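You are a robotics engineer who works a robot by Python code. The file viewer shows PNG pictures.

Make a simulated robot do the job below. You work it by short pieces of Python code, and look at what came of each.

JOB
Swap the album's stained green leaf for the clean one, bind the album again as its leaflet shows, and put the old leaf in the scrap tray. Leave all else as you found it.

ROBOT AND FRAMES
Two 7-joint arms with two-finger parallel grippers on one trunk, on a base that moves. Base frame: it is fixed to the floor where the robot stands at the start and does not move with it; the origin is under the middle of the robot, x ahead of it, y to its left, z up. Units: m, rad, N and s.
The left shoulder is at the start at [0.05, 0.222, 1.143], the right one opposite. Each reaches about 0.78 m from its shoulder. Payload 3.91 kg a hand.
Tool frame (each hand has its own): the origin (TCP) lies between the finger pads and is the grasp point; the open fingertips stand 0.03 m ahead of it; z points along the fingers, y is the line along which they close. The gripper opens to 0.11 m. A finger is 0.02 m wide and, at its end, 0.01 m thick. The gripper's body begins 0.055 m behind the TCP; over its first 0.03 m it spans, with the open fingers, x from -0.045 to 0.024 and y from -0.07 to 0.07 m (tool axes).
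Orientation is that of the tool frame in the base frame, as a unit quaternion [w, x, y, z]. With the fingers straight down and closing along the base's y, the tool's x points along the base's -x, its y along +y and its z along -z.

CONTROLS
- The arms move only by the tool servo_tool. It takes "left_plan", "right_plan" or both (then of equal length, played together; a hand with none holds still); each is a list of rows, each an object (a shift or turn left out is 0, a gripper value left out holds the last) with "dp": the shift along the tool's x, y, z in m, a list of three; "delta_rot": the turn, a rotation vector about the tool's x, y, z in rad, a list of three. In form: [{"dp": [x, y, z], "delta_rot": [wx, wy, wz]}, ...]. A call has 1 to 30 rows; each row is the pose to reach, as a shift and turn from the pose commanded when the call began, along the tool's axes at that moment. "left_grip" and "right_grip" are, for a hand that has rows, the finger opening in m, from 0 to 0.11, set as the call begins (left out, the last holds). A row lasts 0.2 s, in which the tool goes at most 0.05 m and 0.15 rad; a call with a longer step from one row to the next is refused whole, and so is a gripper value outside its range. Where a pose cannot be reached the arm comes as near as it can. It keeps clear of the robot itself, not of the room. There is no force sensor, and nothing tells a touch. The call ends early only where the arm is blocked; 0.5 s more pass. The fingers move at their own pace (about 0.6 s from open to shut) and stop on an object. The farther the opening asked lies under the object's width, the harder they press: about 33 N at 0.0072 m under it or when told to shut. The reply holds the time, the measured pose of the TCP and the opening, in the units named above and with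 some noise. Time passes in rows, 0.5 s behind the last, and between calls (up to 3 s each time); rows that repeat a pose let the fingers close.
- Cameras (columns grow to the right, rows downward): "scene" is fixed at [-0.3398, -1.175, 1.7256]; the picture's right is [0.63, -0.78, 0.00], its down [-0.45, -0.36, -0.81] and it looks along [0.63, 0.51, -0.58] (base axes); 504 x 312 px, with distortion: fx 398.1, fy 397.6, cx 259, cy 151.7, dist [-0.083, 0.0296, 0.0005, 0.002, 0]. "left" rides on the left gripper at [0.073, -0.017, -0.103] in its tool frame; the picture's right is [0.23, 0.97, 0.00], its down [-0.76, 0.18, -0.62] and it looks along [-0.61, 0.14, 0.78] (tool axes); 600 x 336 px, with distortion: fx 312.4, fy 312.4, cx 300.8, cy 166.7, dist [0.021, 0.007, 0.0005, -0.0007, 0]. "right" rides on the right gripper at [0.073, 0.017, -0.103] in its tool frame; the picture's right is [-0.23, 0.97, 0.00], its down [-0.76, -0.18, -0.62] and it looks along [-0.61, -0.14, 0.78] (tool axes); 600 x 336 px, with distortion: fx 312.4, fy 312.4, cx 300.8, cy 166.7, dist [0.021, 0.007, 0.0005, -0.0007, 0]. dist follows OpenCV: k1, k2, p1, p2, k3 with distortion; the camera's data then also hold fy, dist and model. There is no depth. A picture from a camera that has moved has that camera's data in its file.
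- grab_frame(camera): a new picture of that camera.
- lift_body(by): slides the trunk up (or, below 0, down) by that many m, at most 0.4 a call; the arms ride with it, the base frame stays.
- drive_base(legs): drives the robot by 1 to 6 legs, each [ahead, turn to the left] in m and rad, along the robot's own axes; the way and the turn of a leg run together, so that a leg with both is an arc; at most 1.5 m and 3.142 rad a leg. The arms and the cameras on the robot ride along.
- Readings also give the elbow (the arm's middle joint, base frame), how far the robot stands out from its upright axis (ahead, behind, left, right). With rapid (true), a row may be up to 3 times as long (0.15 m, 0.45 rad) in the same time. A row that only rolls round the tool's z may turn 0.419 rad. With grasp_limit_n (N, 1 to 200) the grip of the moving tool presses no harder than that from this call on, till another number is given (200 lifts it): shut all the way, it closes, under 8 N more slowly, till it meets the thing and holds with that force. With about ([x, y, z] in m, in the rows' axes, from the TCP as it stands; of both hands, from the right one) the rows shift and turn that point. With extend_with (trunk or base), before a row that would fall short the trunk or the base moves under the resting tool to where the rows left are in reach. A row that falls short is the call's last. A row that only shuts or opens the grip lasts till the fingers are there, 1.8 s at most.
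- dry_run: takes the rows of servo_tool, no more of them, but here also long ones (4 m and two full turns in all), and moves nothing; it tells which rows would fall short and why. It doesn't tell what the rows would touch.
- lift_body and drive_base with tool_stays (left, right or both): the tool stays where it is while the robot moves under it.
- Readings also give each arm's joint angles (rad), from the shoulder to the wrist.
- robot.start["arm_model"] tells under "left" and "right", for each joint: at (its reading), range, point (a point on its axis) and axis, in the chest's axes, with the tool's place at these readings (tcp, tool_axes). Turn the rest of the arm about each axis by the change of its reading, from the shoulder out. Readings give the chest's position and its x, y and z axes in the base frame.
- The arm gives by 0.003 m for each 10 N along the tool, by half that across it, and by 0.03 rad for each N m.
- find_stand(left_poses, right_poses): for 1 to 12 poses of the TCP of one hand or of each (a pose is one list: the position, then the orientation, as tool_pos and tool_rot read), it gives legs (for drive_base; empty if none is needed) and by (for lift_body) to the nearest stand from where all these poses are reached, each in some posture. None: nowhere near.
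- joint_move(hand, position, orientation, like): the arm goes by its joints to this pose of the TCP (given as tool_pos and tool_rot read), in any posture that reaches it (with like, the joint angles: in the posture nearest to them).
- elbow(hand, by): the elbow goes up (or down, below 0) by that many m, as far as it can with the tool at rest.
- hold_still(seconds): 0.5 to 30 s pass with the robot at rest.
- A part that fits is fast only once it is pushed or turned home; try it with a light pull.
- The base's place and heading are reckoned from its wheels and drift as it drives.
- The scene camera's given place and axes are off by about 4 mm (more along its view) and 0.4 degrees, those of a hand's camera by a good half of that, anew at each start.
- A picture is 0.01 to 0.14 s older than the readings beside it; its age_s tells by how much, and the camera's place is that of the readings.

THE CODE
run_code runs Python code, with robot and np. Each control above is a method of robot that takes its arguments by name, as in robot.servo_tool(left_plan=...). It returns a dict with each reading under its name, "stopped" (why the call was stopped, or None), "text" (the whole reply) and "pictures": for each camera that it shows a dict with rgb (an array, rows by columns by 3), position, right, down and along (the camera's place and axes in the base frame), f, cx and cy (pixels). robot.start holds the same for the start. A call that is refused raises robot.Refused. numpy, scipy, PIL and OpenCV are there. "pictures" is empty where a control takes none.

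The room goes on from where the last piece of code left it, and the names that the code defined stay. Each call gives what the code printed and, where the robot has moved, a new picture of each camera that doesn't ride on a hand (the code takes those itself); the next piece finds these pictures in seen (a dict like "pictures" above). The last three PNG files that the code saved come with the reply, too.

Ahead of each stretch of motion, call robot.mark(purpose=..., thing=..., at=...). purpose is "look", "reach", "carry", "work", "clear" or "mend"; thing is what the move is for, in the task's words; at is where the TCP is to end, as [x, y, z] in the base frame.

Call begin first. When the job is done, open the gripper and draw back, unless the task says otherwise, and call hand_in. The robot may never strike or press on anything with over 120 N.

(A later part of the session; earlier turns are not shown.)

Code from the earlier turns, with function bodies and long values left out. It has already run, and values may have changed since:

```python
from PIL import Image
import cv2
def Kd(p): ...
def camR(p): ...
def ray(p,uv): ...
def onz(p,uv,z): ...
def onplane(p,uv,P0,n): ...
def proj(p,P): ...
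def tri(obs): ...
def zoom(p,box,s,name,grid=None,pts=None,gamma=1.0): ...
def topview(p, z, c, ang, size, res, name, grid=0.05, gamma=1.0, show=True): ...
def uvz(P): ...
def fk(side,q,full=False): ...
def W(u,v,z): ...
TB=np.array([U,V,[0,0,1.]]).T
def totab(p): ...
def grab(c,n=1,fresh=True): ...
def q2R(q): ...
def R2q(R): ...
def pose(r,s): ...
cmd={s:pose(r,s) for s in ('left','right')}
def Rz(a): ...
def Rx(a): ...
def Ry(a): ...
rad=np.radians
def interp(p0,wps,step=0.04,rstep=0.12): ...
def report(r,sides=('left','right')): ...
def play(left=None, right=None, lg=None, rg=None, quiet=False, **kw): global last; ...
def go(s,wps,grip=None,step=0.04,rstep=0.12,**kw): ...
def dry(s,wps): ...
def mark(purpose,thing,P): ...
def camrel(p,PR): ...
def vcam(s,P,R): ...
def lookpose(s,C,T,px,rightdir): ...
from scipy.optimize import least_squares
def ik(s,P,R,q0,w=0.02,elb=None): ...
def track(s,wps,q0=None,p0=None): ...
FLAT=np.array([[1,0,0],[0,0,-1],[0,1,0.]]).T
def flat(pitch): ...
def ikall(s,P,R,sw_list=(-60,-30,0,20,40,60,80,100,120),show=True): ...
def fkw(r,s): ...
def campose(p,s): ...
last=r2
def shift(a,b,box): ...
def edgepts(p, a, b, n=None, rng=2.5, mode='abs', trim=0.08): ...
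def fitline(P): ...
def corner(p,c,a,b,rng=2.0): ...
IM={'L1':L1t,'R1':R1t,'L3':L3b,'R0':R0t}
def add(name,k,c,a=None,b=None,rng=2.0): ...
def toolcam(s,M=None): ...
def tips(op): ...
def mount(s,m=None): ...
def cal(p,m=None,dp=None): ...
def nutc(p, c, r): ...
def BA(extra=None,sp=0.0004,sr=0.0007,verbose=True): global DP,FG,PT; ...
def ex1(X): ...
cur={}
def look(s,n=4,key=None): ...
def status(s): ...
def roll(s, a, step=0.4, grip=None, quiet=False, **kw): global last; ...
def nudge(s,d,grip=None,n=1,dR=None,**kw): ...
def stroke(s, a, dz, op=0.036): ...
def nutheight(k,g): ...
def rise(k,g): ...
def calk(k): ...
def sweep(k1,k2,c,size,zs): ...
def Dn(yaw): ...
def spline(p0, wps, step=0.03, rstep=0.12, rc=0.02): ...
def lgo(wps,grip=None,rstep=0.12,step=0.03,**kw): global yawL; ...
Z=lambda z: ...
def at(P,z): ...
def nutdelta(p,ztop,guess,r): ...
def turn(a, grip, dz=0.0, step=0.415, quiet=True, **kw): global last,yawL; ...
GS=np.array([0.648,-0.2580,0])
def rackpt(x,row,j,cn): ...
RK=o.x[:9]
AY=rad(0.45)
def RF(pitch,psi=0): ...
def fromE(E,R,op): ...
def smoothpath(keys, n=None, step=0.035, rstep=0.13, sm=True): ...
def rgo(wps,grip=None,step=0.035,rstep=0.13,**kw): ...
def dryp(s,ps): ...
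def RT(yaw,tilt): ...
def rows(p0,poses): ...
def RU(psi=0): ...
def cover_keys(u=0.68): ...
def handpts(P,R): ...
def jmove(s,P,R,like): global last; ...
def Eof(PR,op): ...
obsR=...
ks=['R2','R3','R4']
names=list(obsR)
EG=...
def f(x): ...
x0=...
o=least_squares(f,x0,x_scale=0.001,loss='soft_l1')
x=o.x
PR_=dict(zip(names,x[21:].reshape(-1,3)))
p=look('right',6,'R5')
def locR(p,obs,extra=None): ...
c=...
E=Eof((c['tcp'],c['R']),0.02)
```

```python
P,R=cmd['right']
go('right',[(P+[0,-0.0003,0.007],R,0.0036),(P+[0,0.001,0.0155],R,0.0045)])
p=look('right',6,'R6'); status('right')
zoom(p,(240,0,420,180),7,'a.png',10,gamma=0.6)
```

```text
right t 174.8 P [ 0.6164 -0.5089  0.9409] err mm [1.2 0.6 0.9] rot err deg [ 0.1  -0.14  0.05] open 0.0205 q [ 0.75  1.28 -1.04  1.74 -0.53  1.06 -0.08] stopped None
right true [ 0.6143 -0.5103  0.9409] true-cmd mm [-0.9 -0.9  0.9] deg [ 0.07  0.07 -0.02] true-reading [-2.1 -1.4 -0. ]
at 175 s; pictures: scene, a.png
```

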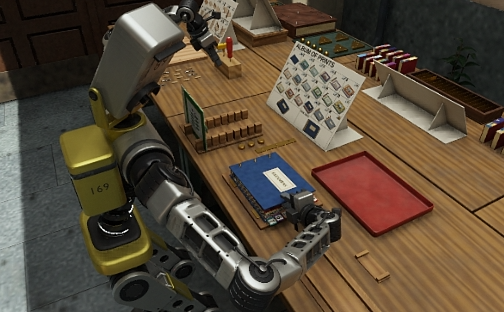

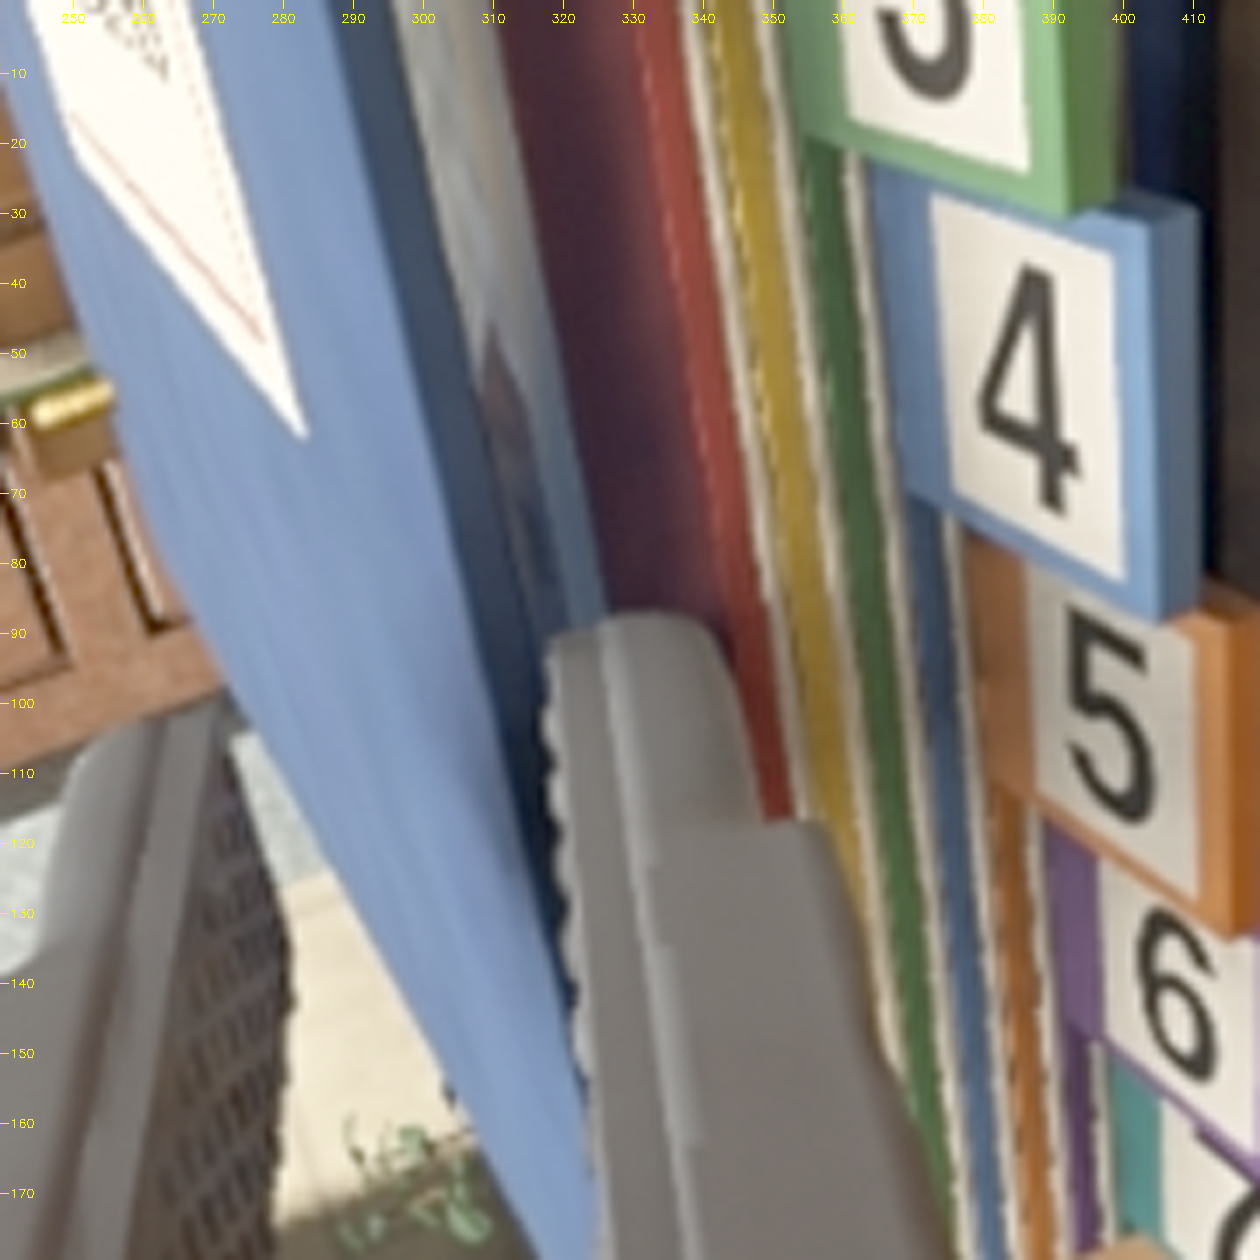

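```python
VP=-0.2455
def gripose(u,zund,L,thick,alpha=8,psi=0):
    # TCP pose that pinches a sheet hinged at the spine, fingertips L from the pivot
    R=RF(alpha,psi); n=-R[:,1]; dirv=RF(alpha,0)[:,2]
    E=np.array([u,VP+(u-0.634)*AY,zund])-dirv*L
    return E+n*thick/2-R[:,2]*0.03,R
Pg,Rg=gripose(0.622,0.908,0.221,0.0033,8,15); print(Pg,Eof((Pg,Rg),0.02))
Rm=RF(16,3)
go('right',[(fromE((0.616,-0.475,0.9245),Rm,0.02),Rm,0.005),(Pg,Rg,0.006)],rstep=0.06)
p=look('right',6,'R7'); status('right')
zoom(p,(160,0,460,230),5,'a.png',10,gamma=0.6)
```

```text
[ 0.6317 -0.4928  0.9444] [ 0.6237 -0.4656  0.9305]
right t 176.5 P [ 0.6323 -0.4924  0.9448] err mm [0.6 0.4 0.4] rot err deg [0.1  0.06 0.07] open 0.0205 q [ 0.82  1.02 -1.04  1.41 -0.46  1.45 -0.14] stopped None
right true [ 0.6302 -0.4938  0.9466] true-cmd mm [-1.5 -0.9  2.2] deg [0.08 0.04 0.01] true-reading [-2.1 -1.4  1.8]
at 177 s; pictures: scene, a.png
```

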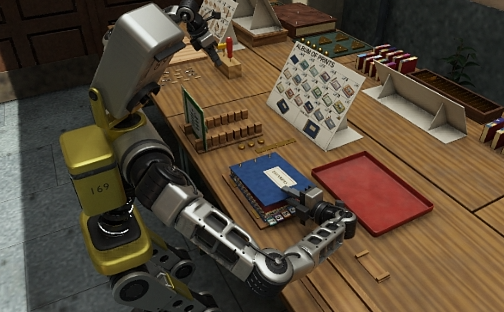

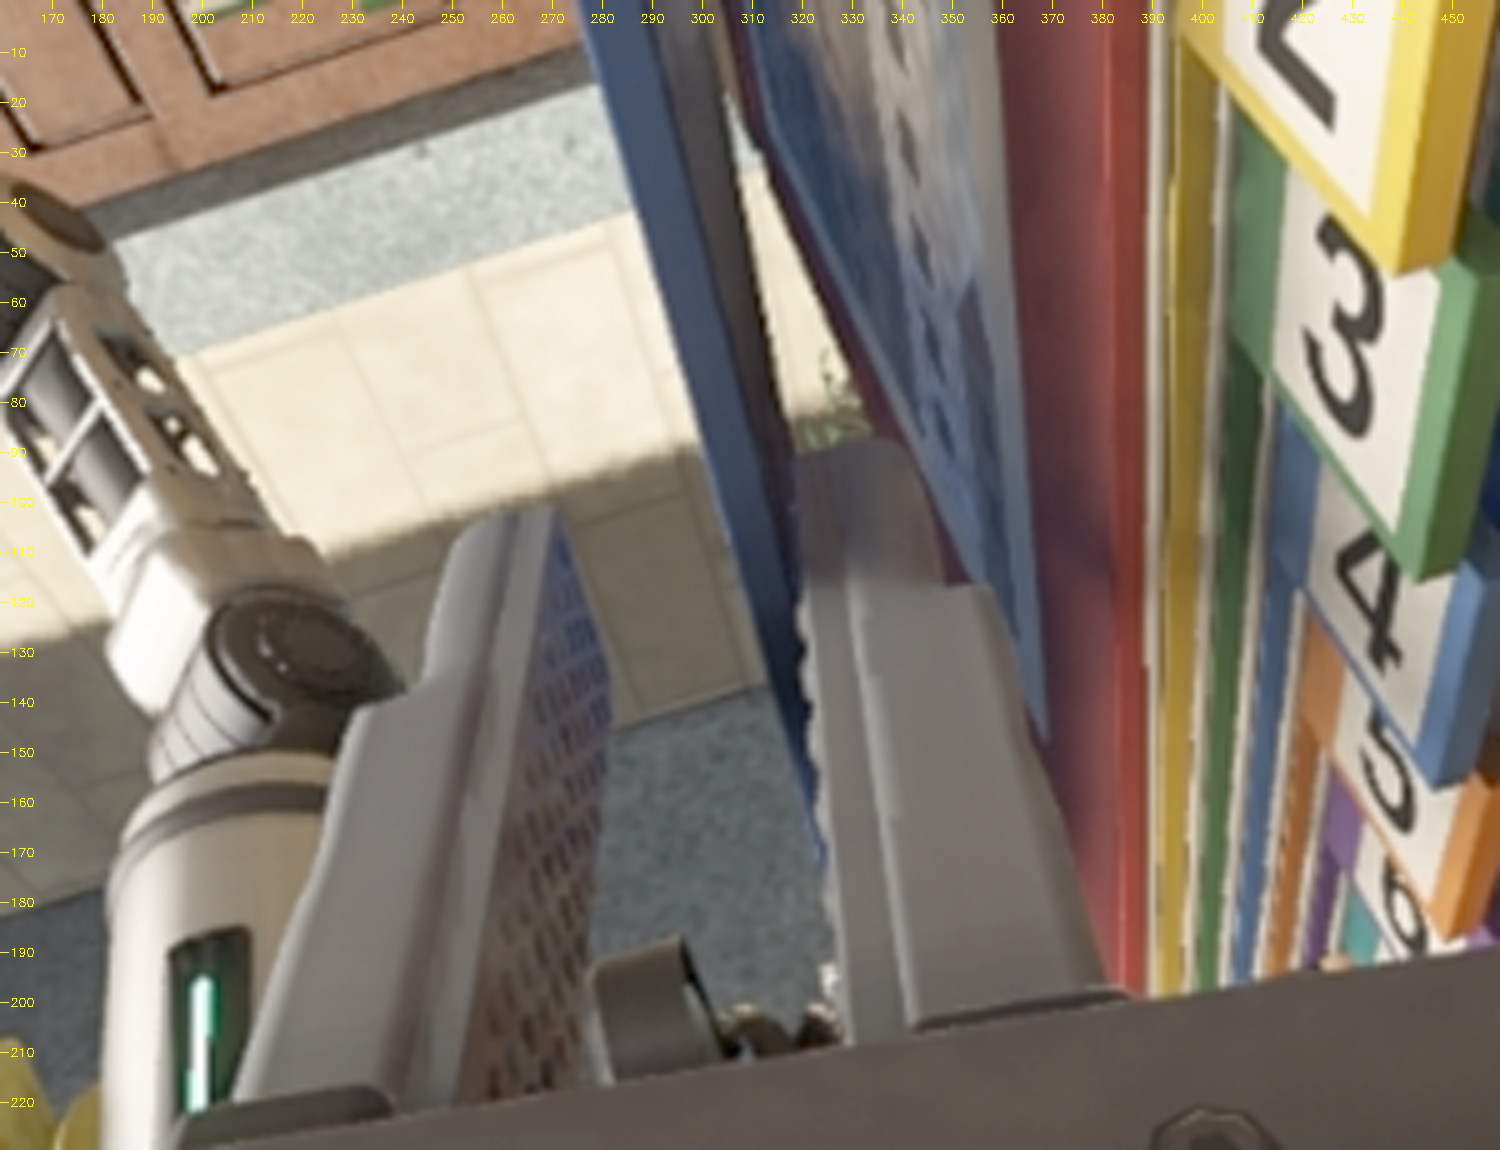

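```python
play(right=[cmd['right']],rg=0.0)
p=look('right',4,'R8'); status('right'); pl=look('left',4,'L41')
REC={'cover':dict(grip=cmd['right'],true=cur['right'])}
mark('carry','front cover',(0.59,-0.07,0.95))
P,R=cmd['right']
go('right',[(P+[0,-0.0005,0.012],R,0.004),(P+[0,-0.0005,0.03],R,0.006)])
p2=look('right',4,'R9'); status('right'); pl2=look('left',4,'L42')
a=np.hstack([pl['rgb'][50:240,420:600],pl2['rgb'][50:240,420:600]]); Image.fromarray(cv2.resize(a,None,fx=5,fy=5,interpolation=cv2.INTER_CUBIC)).save('a.png')
a=np.hstack([p['rgb'][0:230,220:420],p2['rgb'][0:230,220:420]]); Image.fromarray(cv2.resize(a,None,fx=4,fy=4,interpolation=cv2.INTER_CUBIC)).save('b.png')
```

```text
right t 177.1 P [ 0.632  -0.4925  0.9447] err mm [0.3 0.3 0.3] rot err deg [0.02 0.03 0.07] open 0.0034 q [ 0.82  1.02 -1.04  1.41 -0.46  1.45 -0.14] stopped None
right true [ 0.63   -0.4938  0.9464] true-cmd mm [-1.7 -1.   2. ] deg [0.01 0.02 0.02] true-reading [-2.  -1.3  1.7]
right t 178.9 P [ 0.6339 -0.492   0.9742] err mm [ 2.2  1.3 -0.2] rot err deg [-0.28 -0.08 -0.09] open 0.0034 q [ 0.88  1.05 -1.06  1.46 -0.43  1.44 -0.09] stopped None
right true [ 0.6315 -0.4928  0.9743] true-cmd mm [-0.2  0.6 -0.1] deg [-0.29  0.03 -0.06] true-reading [-2.5 -0.8  0.1]
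at 179 s; pictures: scene, a.png, b.png
```

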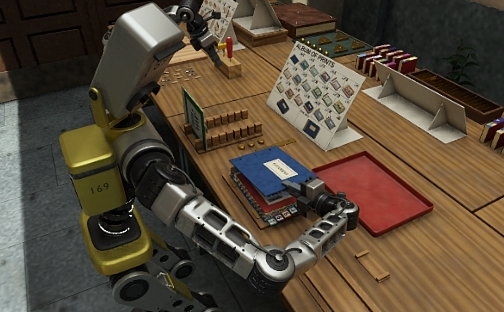

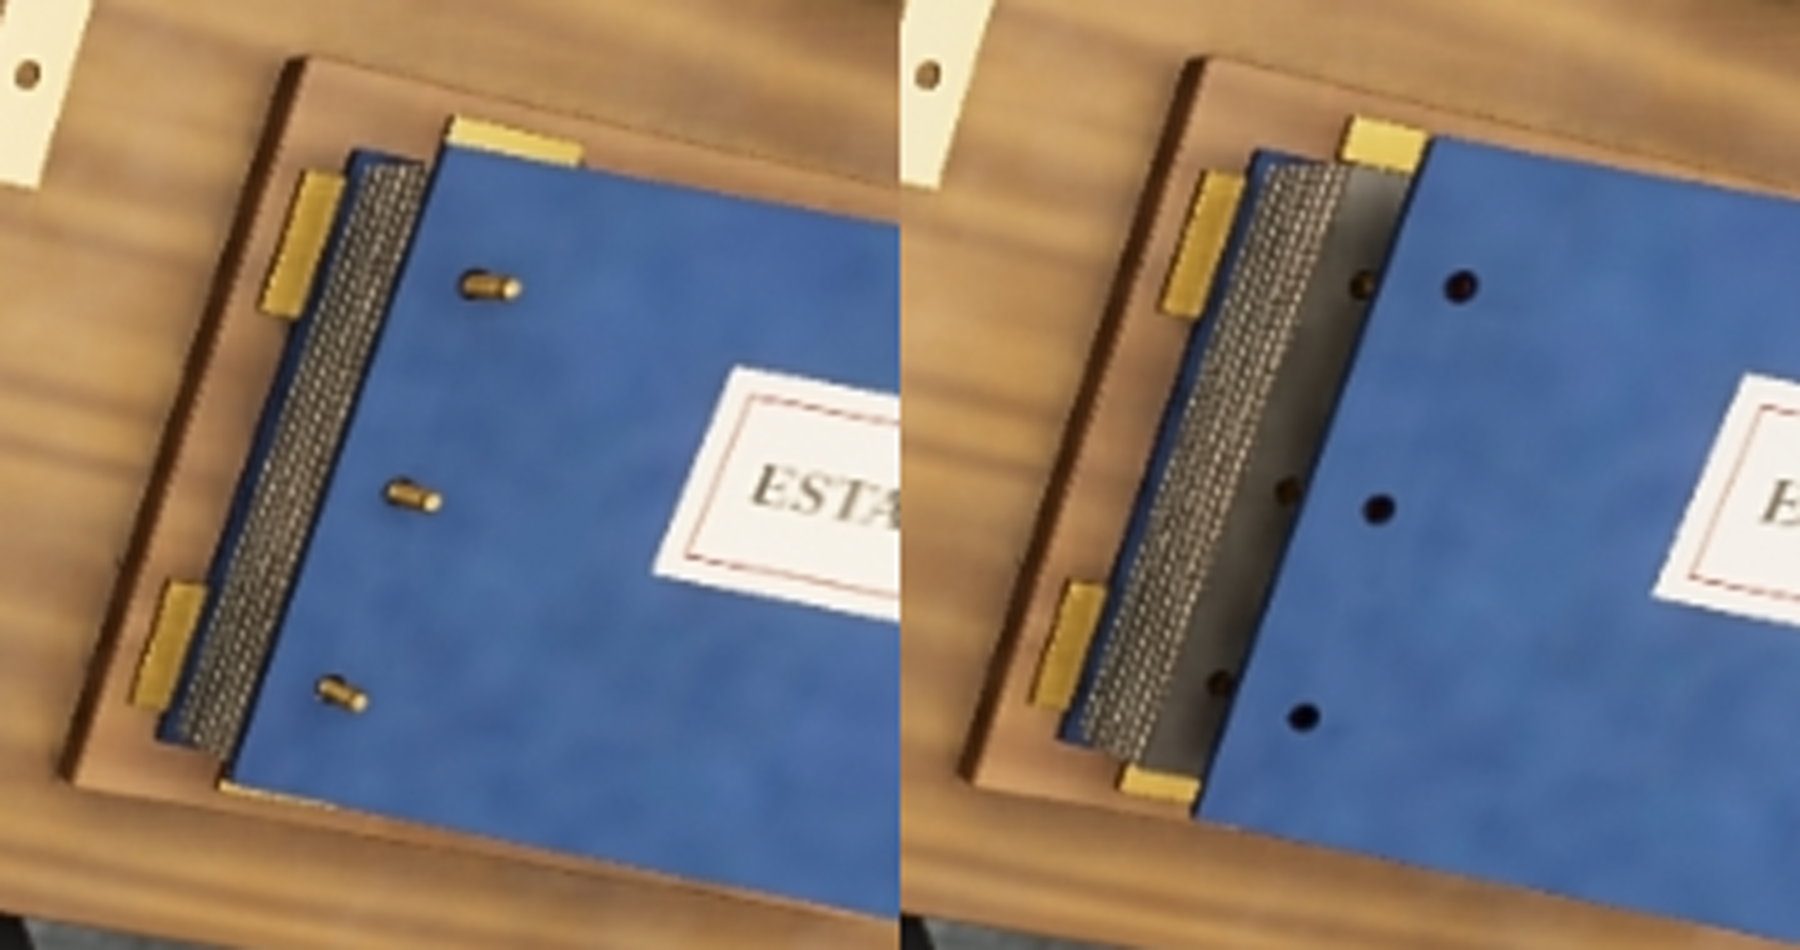

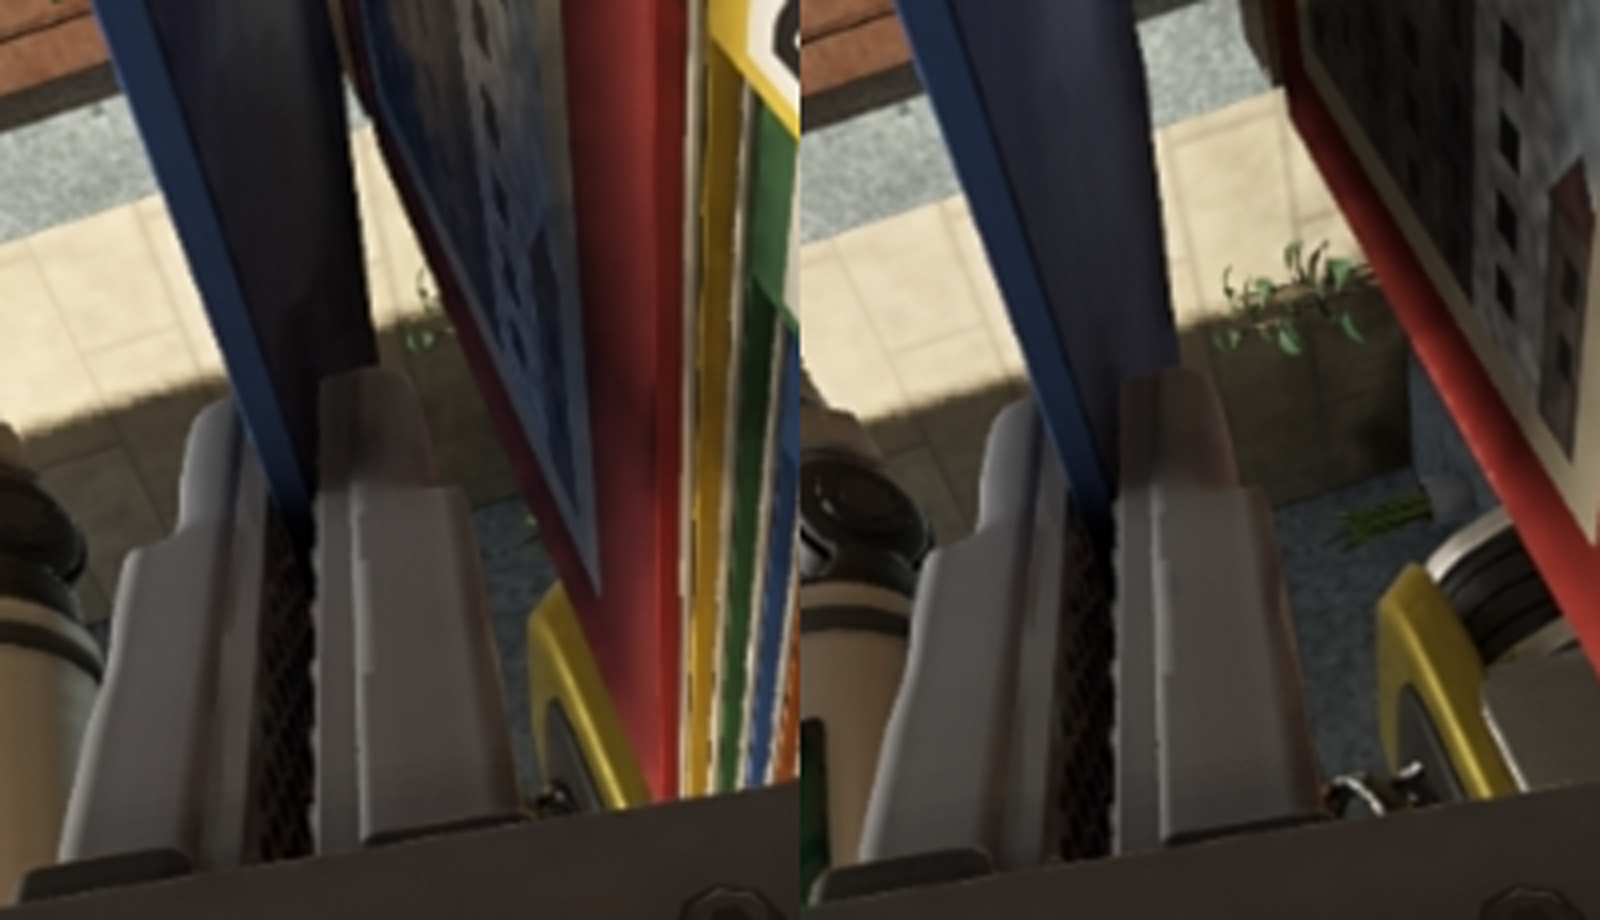

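```python
def LF(alpha=0,roll_=0,yaw=None): return Rz(AY if yaw is None else yaw)@Ry(-rad(roll_))@Rx(-rad(alpha))
def setheld(O,Rl,tool):
    global HELD
    HELD=(tool[1].T@(np.array(O)-tool[0]),tool[1].T@Rl)
def tool_for(O,Rl):
    R=Rl@HELD[1].T; return np.array(O,float)-R@HELD[0],R
def leaf_at(tool): return tool[0]+tool[1]@HELD[0],tool[1]@HELD[1]
setheld((0.6335,-0.2575,0.9114),LF(8),REC['cover']['grip']); REC['cover']['held']=HELD
RY=rad(0.25); ZF=0.870
def torack(u,vh,half):
    O,Rl=leaf_at(cmd['right'])
    return [tool_for(O+[0,0,0.035],LF(6,8)),tool_for(((O[0]+u)/2,-0.24,1.02),LF(3,50)),tool_for((u,-0.16,1.03),LF(0,90,RY)),tool_for((u,vh-0.05,1.02),LF(0,90,RY)),tool_for((u-0.001,vh,0.9085+half+0.012),LF(0,90,RY))+(0.015,)]
keys=torack(0.62,0.172,0.088); ps=smoothpath([cmd['right']]+keys); dryp('right',ps)
def leafpts(tool,half=0.088):
    O,Rl=leaf_at(tool); return O+np.array([(a,b,0) for a in (-half,half) for b in (0.0185,-0.2315)])@Rl.T
print([ (leafpts(t)[:,2].min().round(3),handpts(*t)[:,2].min().round(3)) for t in ps])
print(keys[-1][0])
```

```text
25 every row is in reach
[(np.float64(0.948), np.float64(0.922)), (np.float64(0.96), np.float64(0.934)), (np.float64(0.958), np.float64(0.937)), (np.float64(0.955), np.float64(0.94)), (np.float64(0.953), np.float64(0.944)), (np.float64(0.952), np.float64(0.95)), (np.float64(0.952), np.float64(0.957)), (np.float64(0.949), np.float64(0.963)), (np.float64(0.946), np.float64(0.968)), (np.float64(0.943), np.float64(0.974)), (np.float64(0.942), np.float64(0.982)), (np.float64(0.941), np.float64(0.99)), (np.float64(0.942), np.float64(0.996)), (np.float64(0.941), np.float64(0.996)), (np.float64(0.939), np.float64(0.994)), (np.float64(0.938), np.float64(0.993)), (np.float64(0.937), np.float64(0.992)), (np.float64(0.936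), np.float64(0.991)), (np.float64(0.934), np.float64(0.99)), (np.float64(0.933), np.float64(0.988)), (np.float64(0.932), np.float64(0.987)), (np.float64(0.929), np.float64(0.984)), (np.float64(0.925), np.float64(0.981)), (np.float64(0.922), np.float64(0.977)), (np.float64(0.92), np.float64(0.976))]
[ 0.6201 -0.0656  1.0049]
at 179 s; pictures: scene
```

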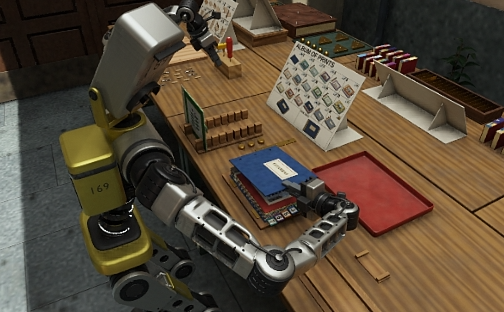

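```python
r=play(right=ps); print(TB.T@np.array(r['right_elbow']))
p=look('right',4,'R10'); status('right'); pl=look('left',4,'L43')
zoom(p,(150,0,480,230),4.5,'a.png',10,gamma=0.7); zoom(pl,(130,0,480,230),4.5,'b.png',10,gamma=0.8)
```

```text
right t 184.3 P [ 0.6185 -0.0675  1.0038] err mm [-1.5 -1.9 -1.1] rot err deg [0.05 0.28 0.03] open 0.0034 q [ 1.13  0.13 -1.32  1.52 -1.52  0.46 -0.52] stopped None
[ 0.542  -0.5252  1.0204]
right true [ 0.6193 -0.0656  1.003 ] true-cmd mm [-0.7  0.1 -1.9] deg [0.07 0.22 0.06] true-reading [ 0.8  1.9 -0.8]
at 184 s; pictures: scene, a.png, b.png
```

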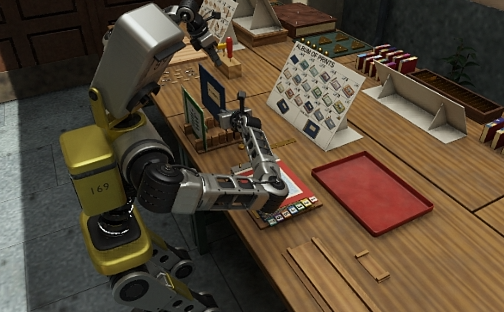

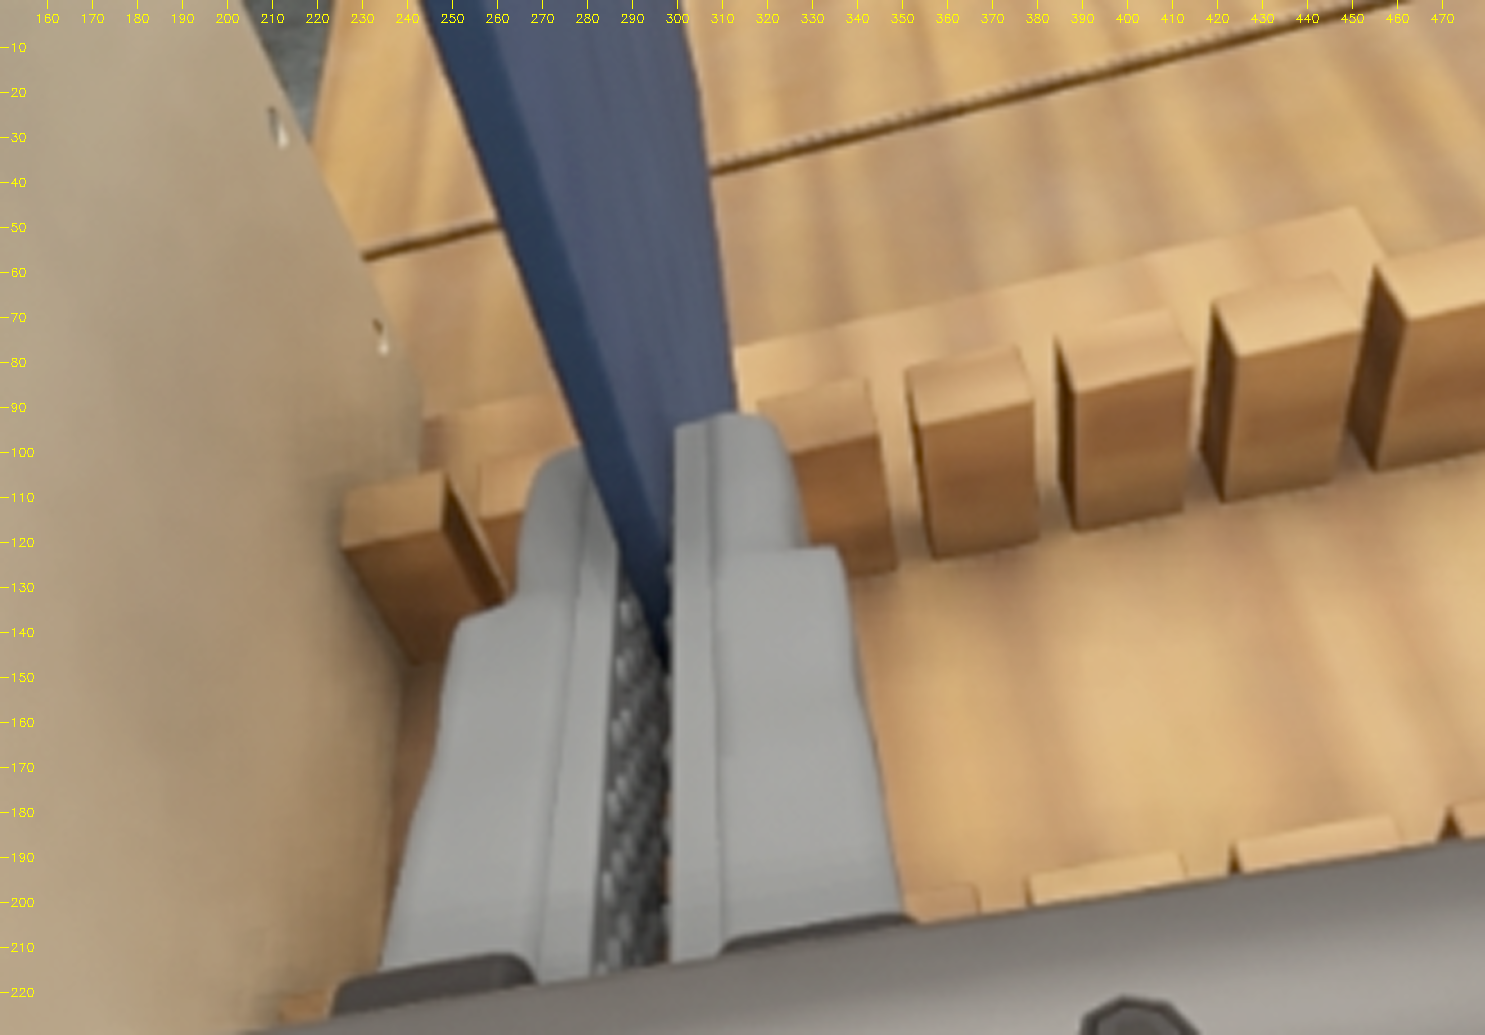

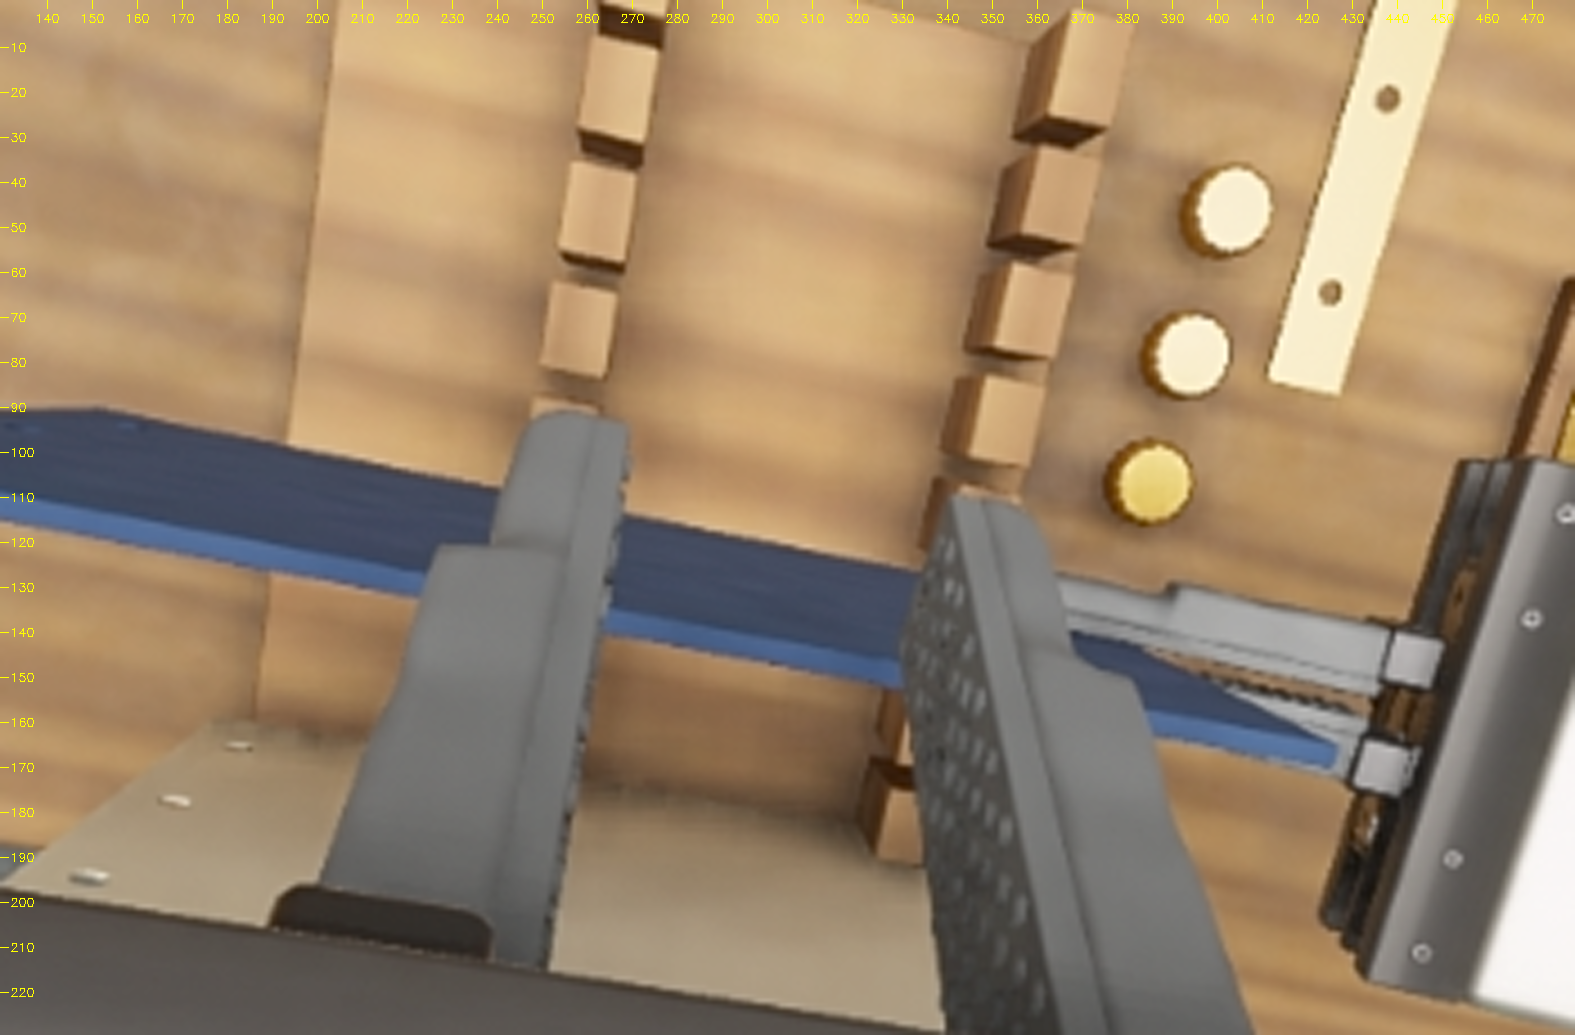

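```python
c=cal(pl)
def uline(c,p,a,b,z,rng=2):
    X=np.array([onz(c,q,z) for q in edgepts(p,a,b,rng=rng)]); return X
for nm,a,b in (('Lblock1 near',(258.5,27.5),(272.5,30.7)),('Lblock2 near',(254,54.3),(268,57.5)),('Lblock3 far',(252.5,61.7),(266.5,64.7)),('Lblock3 near',(249.5,80.5),(264,83.5)),('Lblock4 far',(248,87.7),(262,90.3)),('Rblock2 near',(352,76.7),(363.5,79)),('Rblock3 far',(350,82),(361,84.3)),('Rblock3 near',(346,100.7),(357.5,103))):
    print(nm,uline(c,pl,a,b,0.9085,1.5).mean(0))
print('model',[ (rackpt(RK,0,j,'frt')[0].round(4),rackpt(RK,0,j,'nrt')[0].round(4)) for j in range(1,6)])
for a,b in (((155,90.5),(238,107)),((270,113.3),(332,126))):
    X=uline(c,pl,a,b,0.919); print('cover bottom far edge',X[0],X[-1])
for a,b in (((135,116),(220,132)),((266,141),(328,152.5)),((388,164),(424,170.5))):
    X=uline(c,pl,a,b,1.095); print('cover top near edge',X[0],X[-1])
c=cal(p)
for nm,uv in (('Lb3 near r',(354,94)),('Lb3 far r',(379,88.5)),('Lb2 near r',(389.3,86.5)),('Lb4 far r',(344,95.3)),('Lb7 far r',(248,115.3)),('Rb3 near l',(378.3,194.5)),('Rb4 far l',(366,196))): print(nm,onz(c,uv,0.9085))
print([onz(c,q,0.919) for q in edgepts(p,(304.5,18),(313,88))][::4])
```

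```text
Lblock1 near [0.7129 0.0752 0.9085]
Lblock2 near [0.6829 0.0752 0.9085]
Lblock3 far [0.6748 0.0755 0.9085]
Lblock3 near [0.6531 0.075  0.9085]
Lblock4 far [0.6448 0.0756 0.9085]
Rblock2 near [ 0.6837 -0.0457  0.9085]
Rblock3 far [ 0.6757 -0.0445  0.9085]
Rblock3 near [ 0.6537 -0.0455  0.9085]
model [(np.float64(0.7359), np.float64(0.7136)), (np.float64(0.7059), np.float64(0.6836)), (np.float64(0.6759), np.float64(0.6536)), (np.float64(0.6459), np.float64(0.6236)), (np.float64(0.616), np.float64(0.5937))]
cover bottom far edge [0.6191 0.1783 0.919 ] [0.6196 0.0991 0.919 ]
cover bottom far edge [0.6199 0.0467 0.919 ] [ 0.6201 -0.019   0.919 ]
cover top near edge [0.6153 0.1334 1.095 ] [0.6155 0.0893 1.095 ]
cover top near edge [0.6158 0.0512 1.095 ] [0.616 0.015 1.095]
cover top near edge [ 0.616  -0.0349  1.095 ] [ 0.6163 -0.058   1.095 ]
Lb3 near r [0.6537 0.0666 0.9085]
Lb3 far r [0.6755 0.0669 0.9085]
Lb2 near r [0.6842 0.0667 0.9085]
Lb4 far r [0.6451 0.0677 0.9085]
Lb7 far r [0.5557 0.0677 0.9085]
Rb3 near l [ 0.6542 -0.0369  0.9085]
Rb4 far l [ 0.6459 -0.0365  0.9085]
[array([0.6196, 0.1805, 0.919 ]), array([0.6196, 0.1458, 0.919 ]), array([0.62  , 0.1149, 0.919 ]), array([0.62  , 0.0874, 0.919 ])]
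at 184 s; pictures: none, as the robot has not moved
```

```python
P,R=cmd['right']; d=np.array([0.0012,0,0])
go('right',[(P+d+[0,0,-0.006],R,0.003),(P+d+[0,0,-0.018],R,0.006),(P+d+[0,0,-0.042],R,0.012),(P+d+[0,0,-0.049],R,0.004)])
print(TB.T@np.array(last['right_elbow']))
p=look('right',4,'R11'); status('right'); pl=look('left',4,'L44')
zoom(p,(150,0,480,230),4.5,'a.png',10,gamma=0.7); zoom(pl,(100,0,520,230),4,'b.png',10,gamma=0.8)
print(leafpts(cur['right']))
```

```text
right t 186.6 P [ 0.6214 -0.0661  0.9552] err mm [ 0.2 -0.5 -0.7] rot err deg [0.05 0.28 0.03] open 0.0034 q [ 1.01  0.11 -1.31  1.44 -1.46  0.46 -0.71] stopped None
[ 0.5242 -0.5203  0.9901]
right true [ 0.6202 -0.0657  0.9547] true-cmd mm [-1.1 -0.1 -1.1] deg [0.18 0.27 0.08] true-reading [-1.2  0.4 -0.5]
[[ 0.6183  0.1907  0.8712]
 [ 0.6197 -0.0593  0.8704]
 [ 0.6191  0.1901  1.0472]
 [ 0.6206 -0.0599  1.0464]]
at 187 s; pictures: scene, a.png, b.png
```

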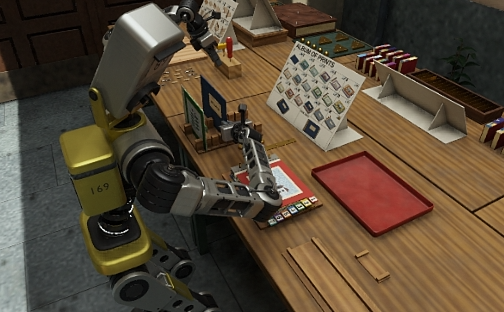

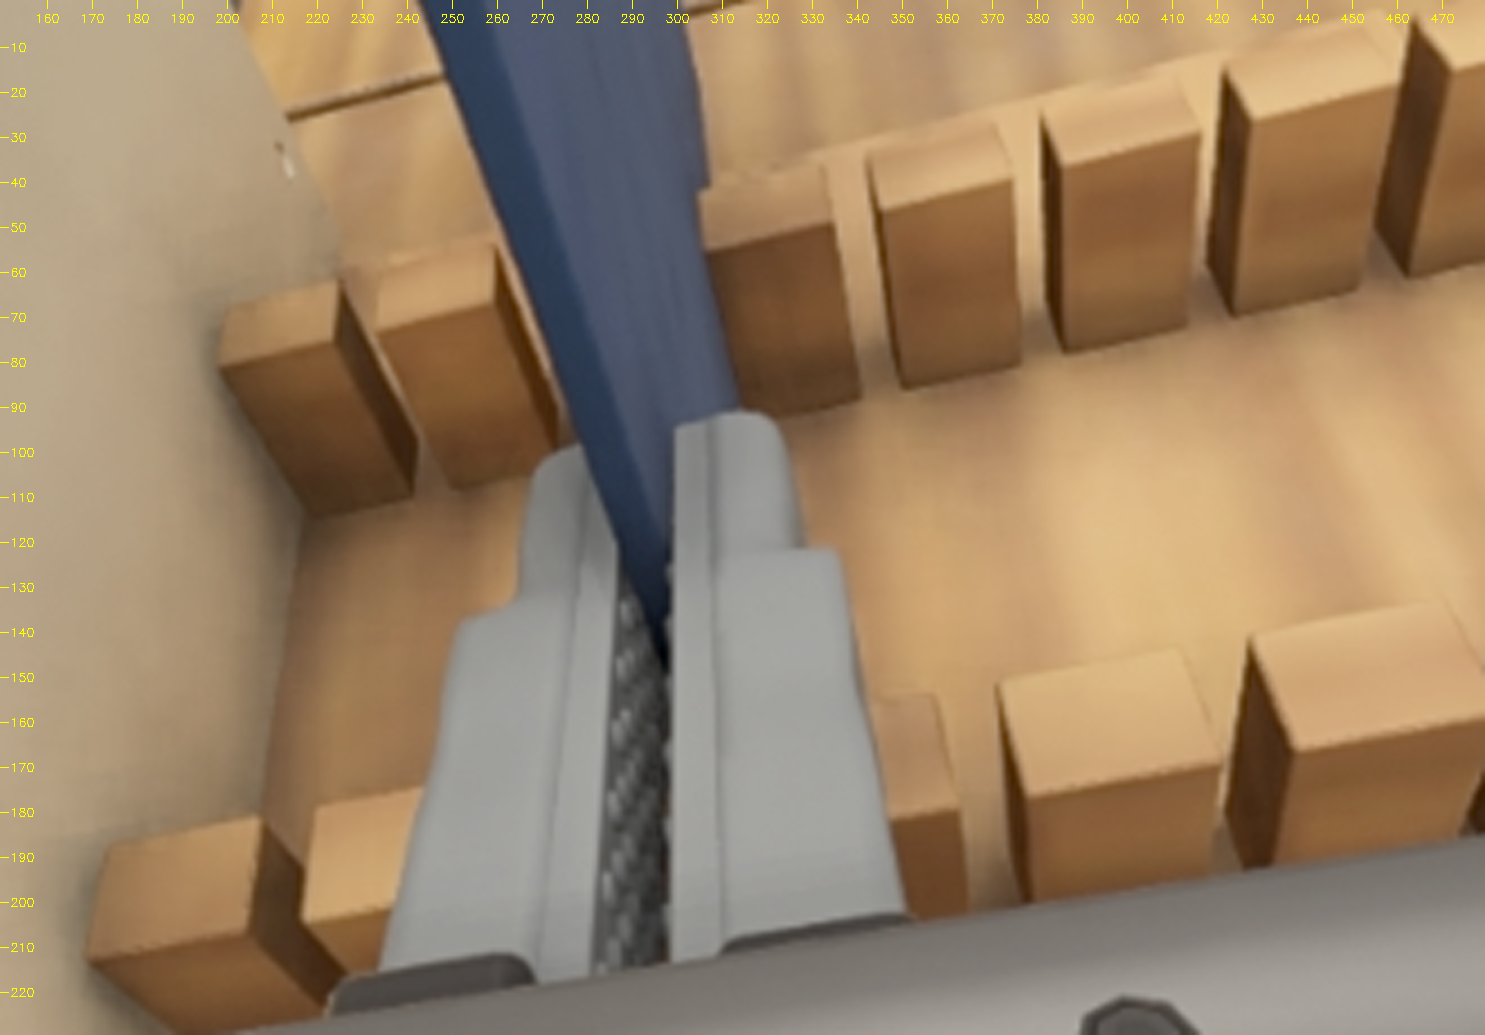

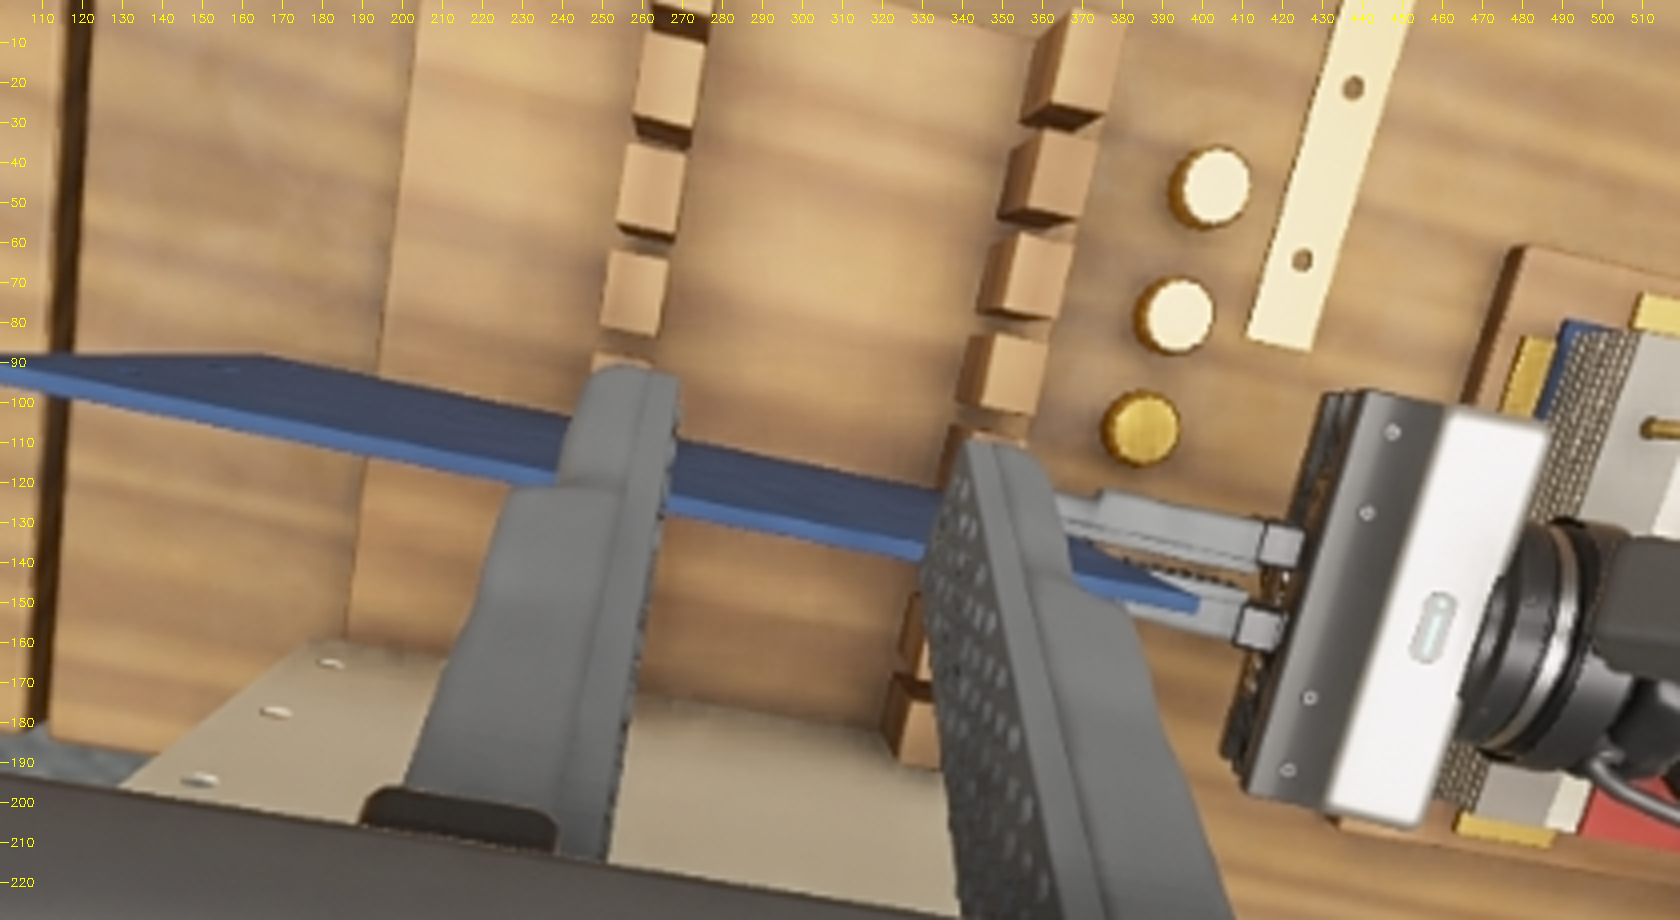

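```python
REC['cover']['rack']=cmd['right']; REC['cover']['rack_true']=cur['right']
P,R=cmd['right']
mark('clear','front cover',P-R[:,2]*0.05)
play(right=[cmd['right']],rg=0.022,quiet=True)
p=look('right',4,'R12'); pl=look('left',4,'L45')
TABU={1:0.707,2:0.6835,3:0.660}; TABZ={1:0.9051,2:0.9006,3:0.8961}
def tabpose(k,psi=0,du=0.004): return gripose(TABU[k]+du,TABZ[k],0.2428+0.01*abs(np.sin(rad(psi))),0.0027,8,psi)
Pg,Rg=tabpose(1); Ppre=Pg+[0,-0.04,0.008]
keysR=[cmd['right'],(P-R[:,2]*0.05+[0,0,0.005],R,0.02),((0.635,-0.25,1.02),R),((0.68,-0.47,1.03),LF(6,45)@FLAT),(Pg+[0,-0.055,0.04],Rg),(Ppre,Rg,0.02)]
psR=smoothpath(keysR,step=0.04); dryp('right',psR)
keysL=[cmd['left'],((0.645,-0.15,1.15),Ry(rad(-8))@Dn(180)),(at(GS,1.05),Dn(180.4)),(at(GS,0.955),Dn(180.4),0.022)]
psL=smoothpath(keysL); print(len(psR),len(psL))
psL=[cmd['left']]*(len(psR)-len(psL)+1)+psL
print([round(b[0][1]-a[0][1],2) for a,b in zip(psR,psL)])
mark('reach','top spacer strip',at(GS,0.935))
n1=6
play(left=psL[:n1],right=psR[:n1],quiet=True)
r=play(left=psL[n1:],right=psR[n1:],rg=0.088,lg=0.03); yawL=180.4
print(TB.T@np.array(r['left_elbow']),TB.T@np.array(r['right_elbow']))
p2=look('left',6,'L46'); status('left'); p3=look('right',6,'R13'); status('right')
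zoom(pl,(100,0,520,230),3,'a.png',10,gamma=0.8); zoom(p2,(200,0,500,230),5,'b.png',10); zoom(p3,(100,0,600,230),3.5,'c.png',10,gamma=0.7)
```

```text
22 every row is in reach
22 16
[np.float64(0.11), np.float64(0.13), np.float64(0.15), np.float64(0.18), np.float64(0.22), np.float64(0.26), np.float64(0.29), np.float64(0.31), np.float64(0.31), np.float64(0.31), np.float64(0.32), np.float64(0.32), np.float64(0.32), np.float64(0.31), np.float64(0.31), np.float64(0.3), np.float64(0.29), np.float64(0.29), np.float64(0.3), np.float64(0.31), np.float64(0.3), np.float64(0.3)]
left t 192.7 P [ 0.6495 -0.2594  0.9574] err mm [ 1.5 -1.4  2.4] rot err deg [ 0.11  0.02 -0.13] open 0.03 q [ 1.87  0.25 -1.95  1.58 -1.27  1.28  1.19] stopped None
right t 192.7 P [ 0.7139 -0.5536  0.9507] err mm [ 0.7  1.3 -1.7] rot err deg [ 0.24 -0.06 -0.  ] open 0.0878 q [ 0.9   0.95 -1.    1.06 -0.45  1.48 -0.18] stopped None
[ 0.5282 -0.0076  1.2241] [ 0.4335 -0.7451  1.0371]
left true [ 0.6491 -0.2571  0.9567] true-cmd mm [1.1 0.9 1.7] deg [ 0.12 -0.01 -0.04] true-reading [-0.4  2.2 -0.7]
right true [ 0.7125 -0.5546  0.9525] true-cmd mm [-0.6  0.2  0.1] deg [ 0.18 -0.2   0.08] true-reading [-1.3 -1.1  1.8]
at 193 s; pictures: scene, a.png, b.png, c.png
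```

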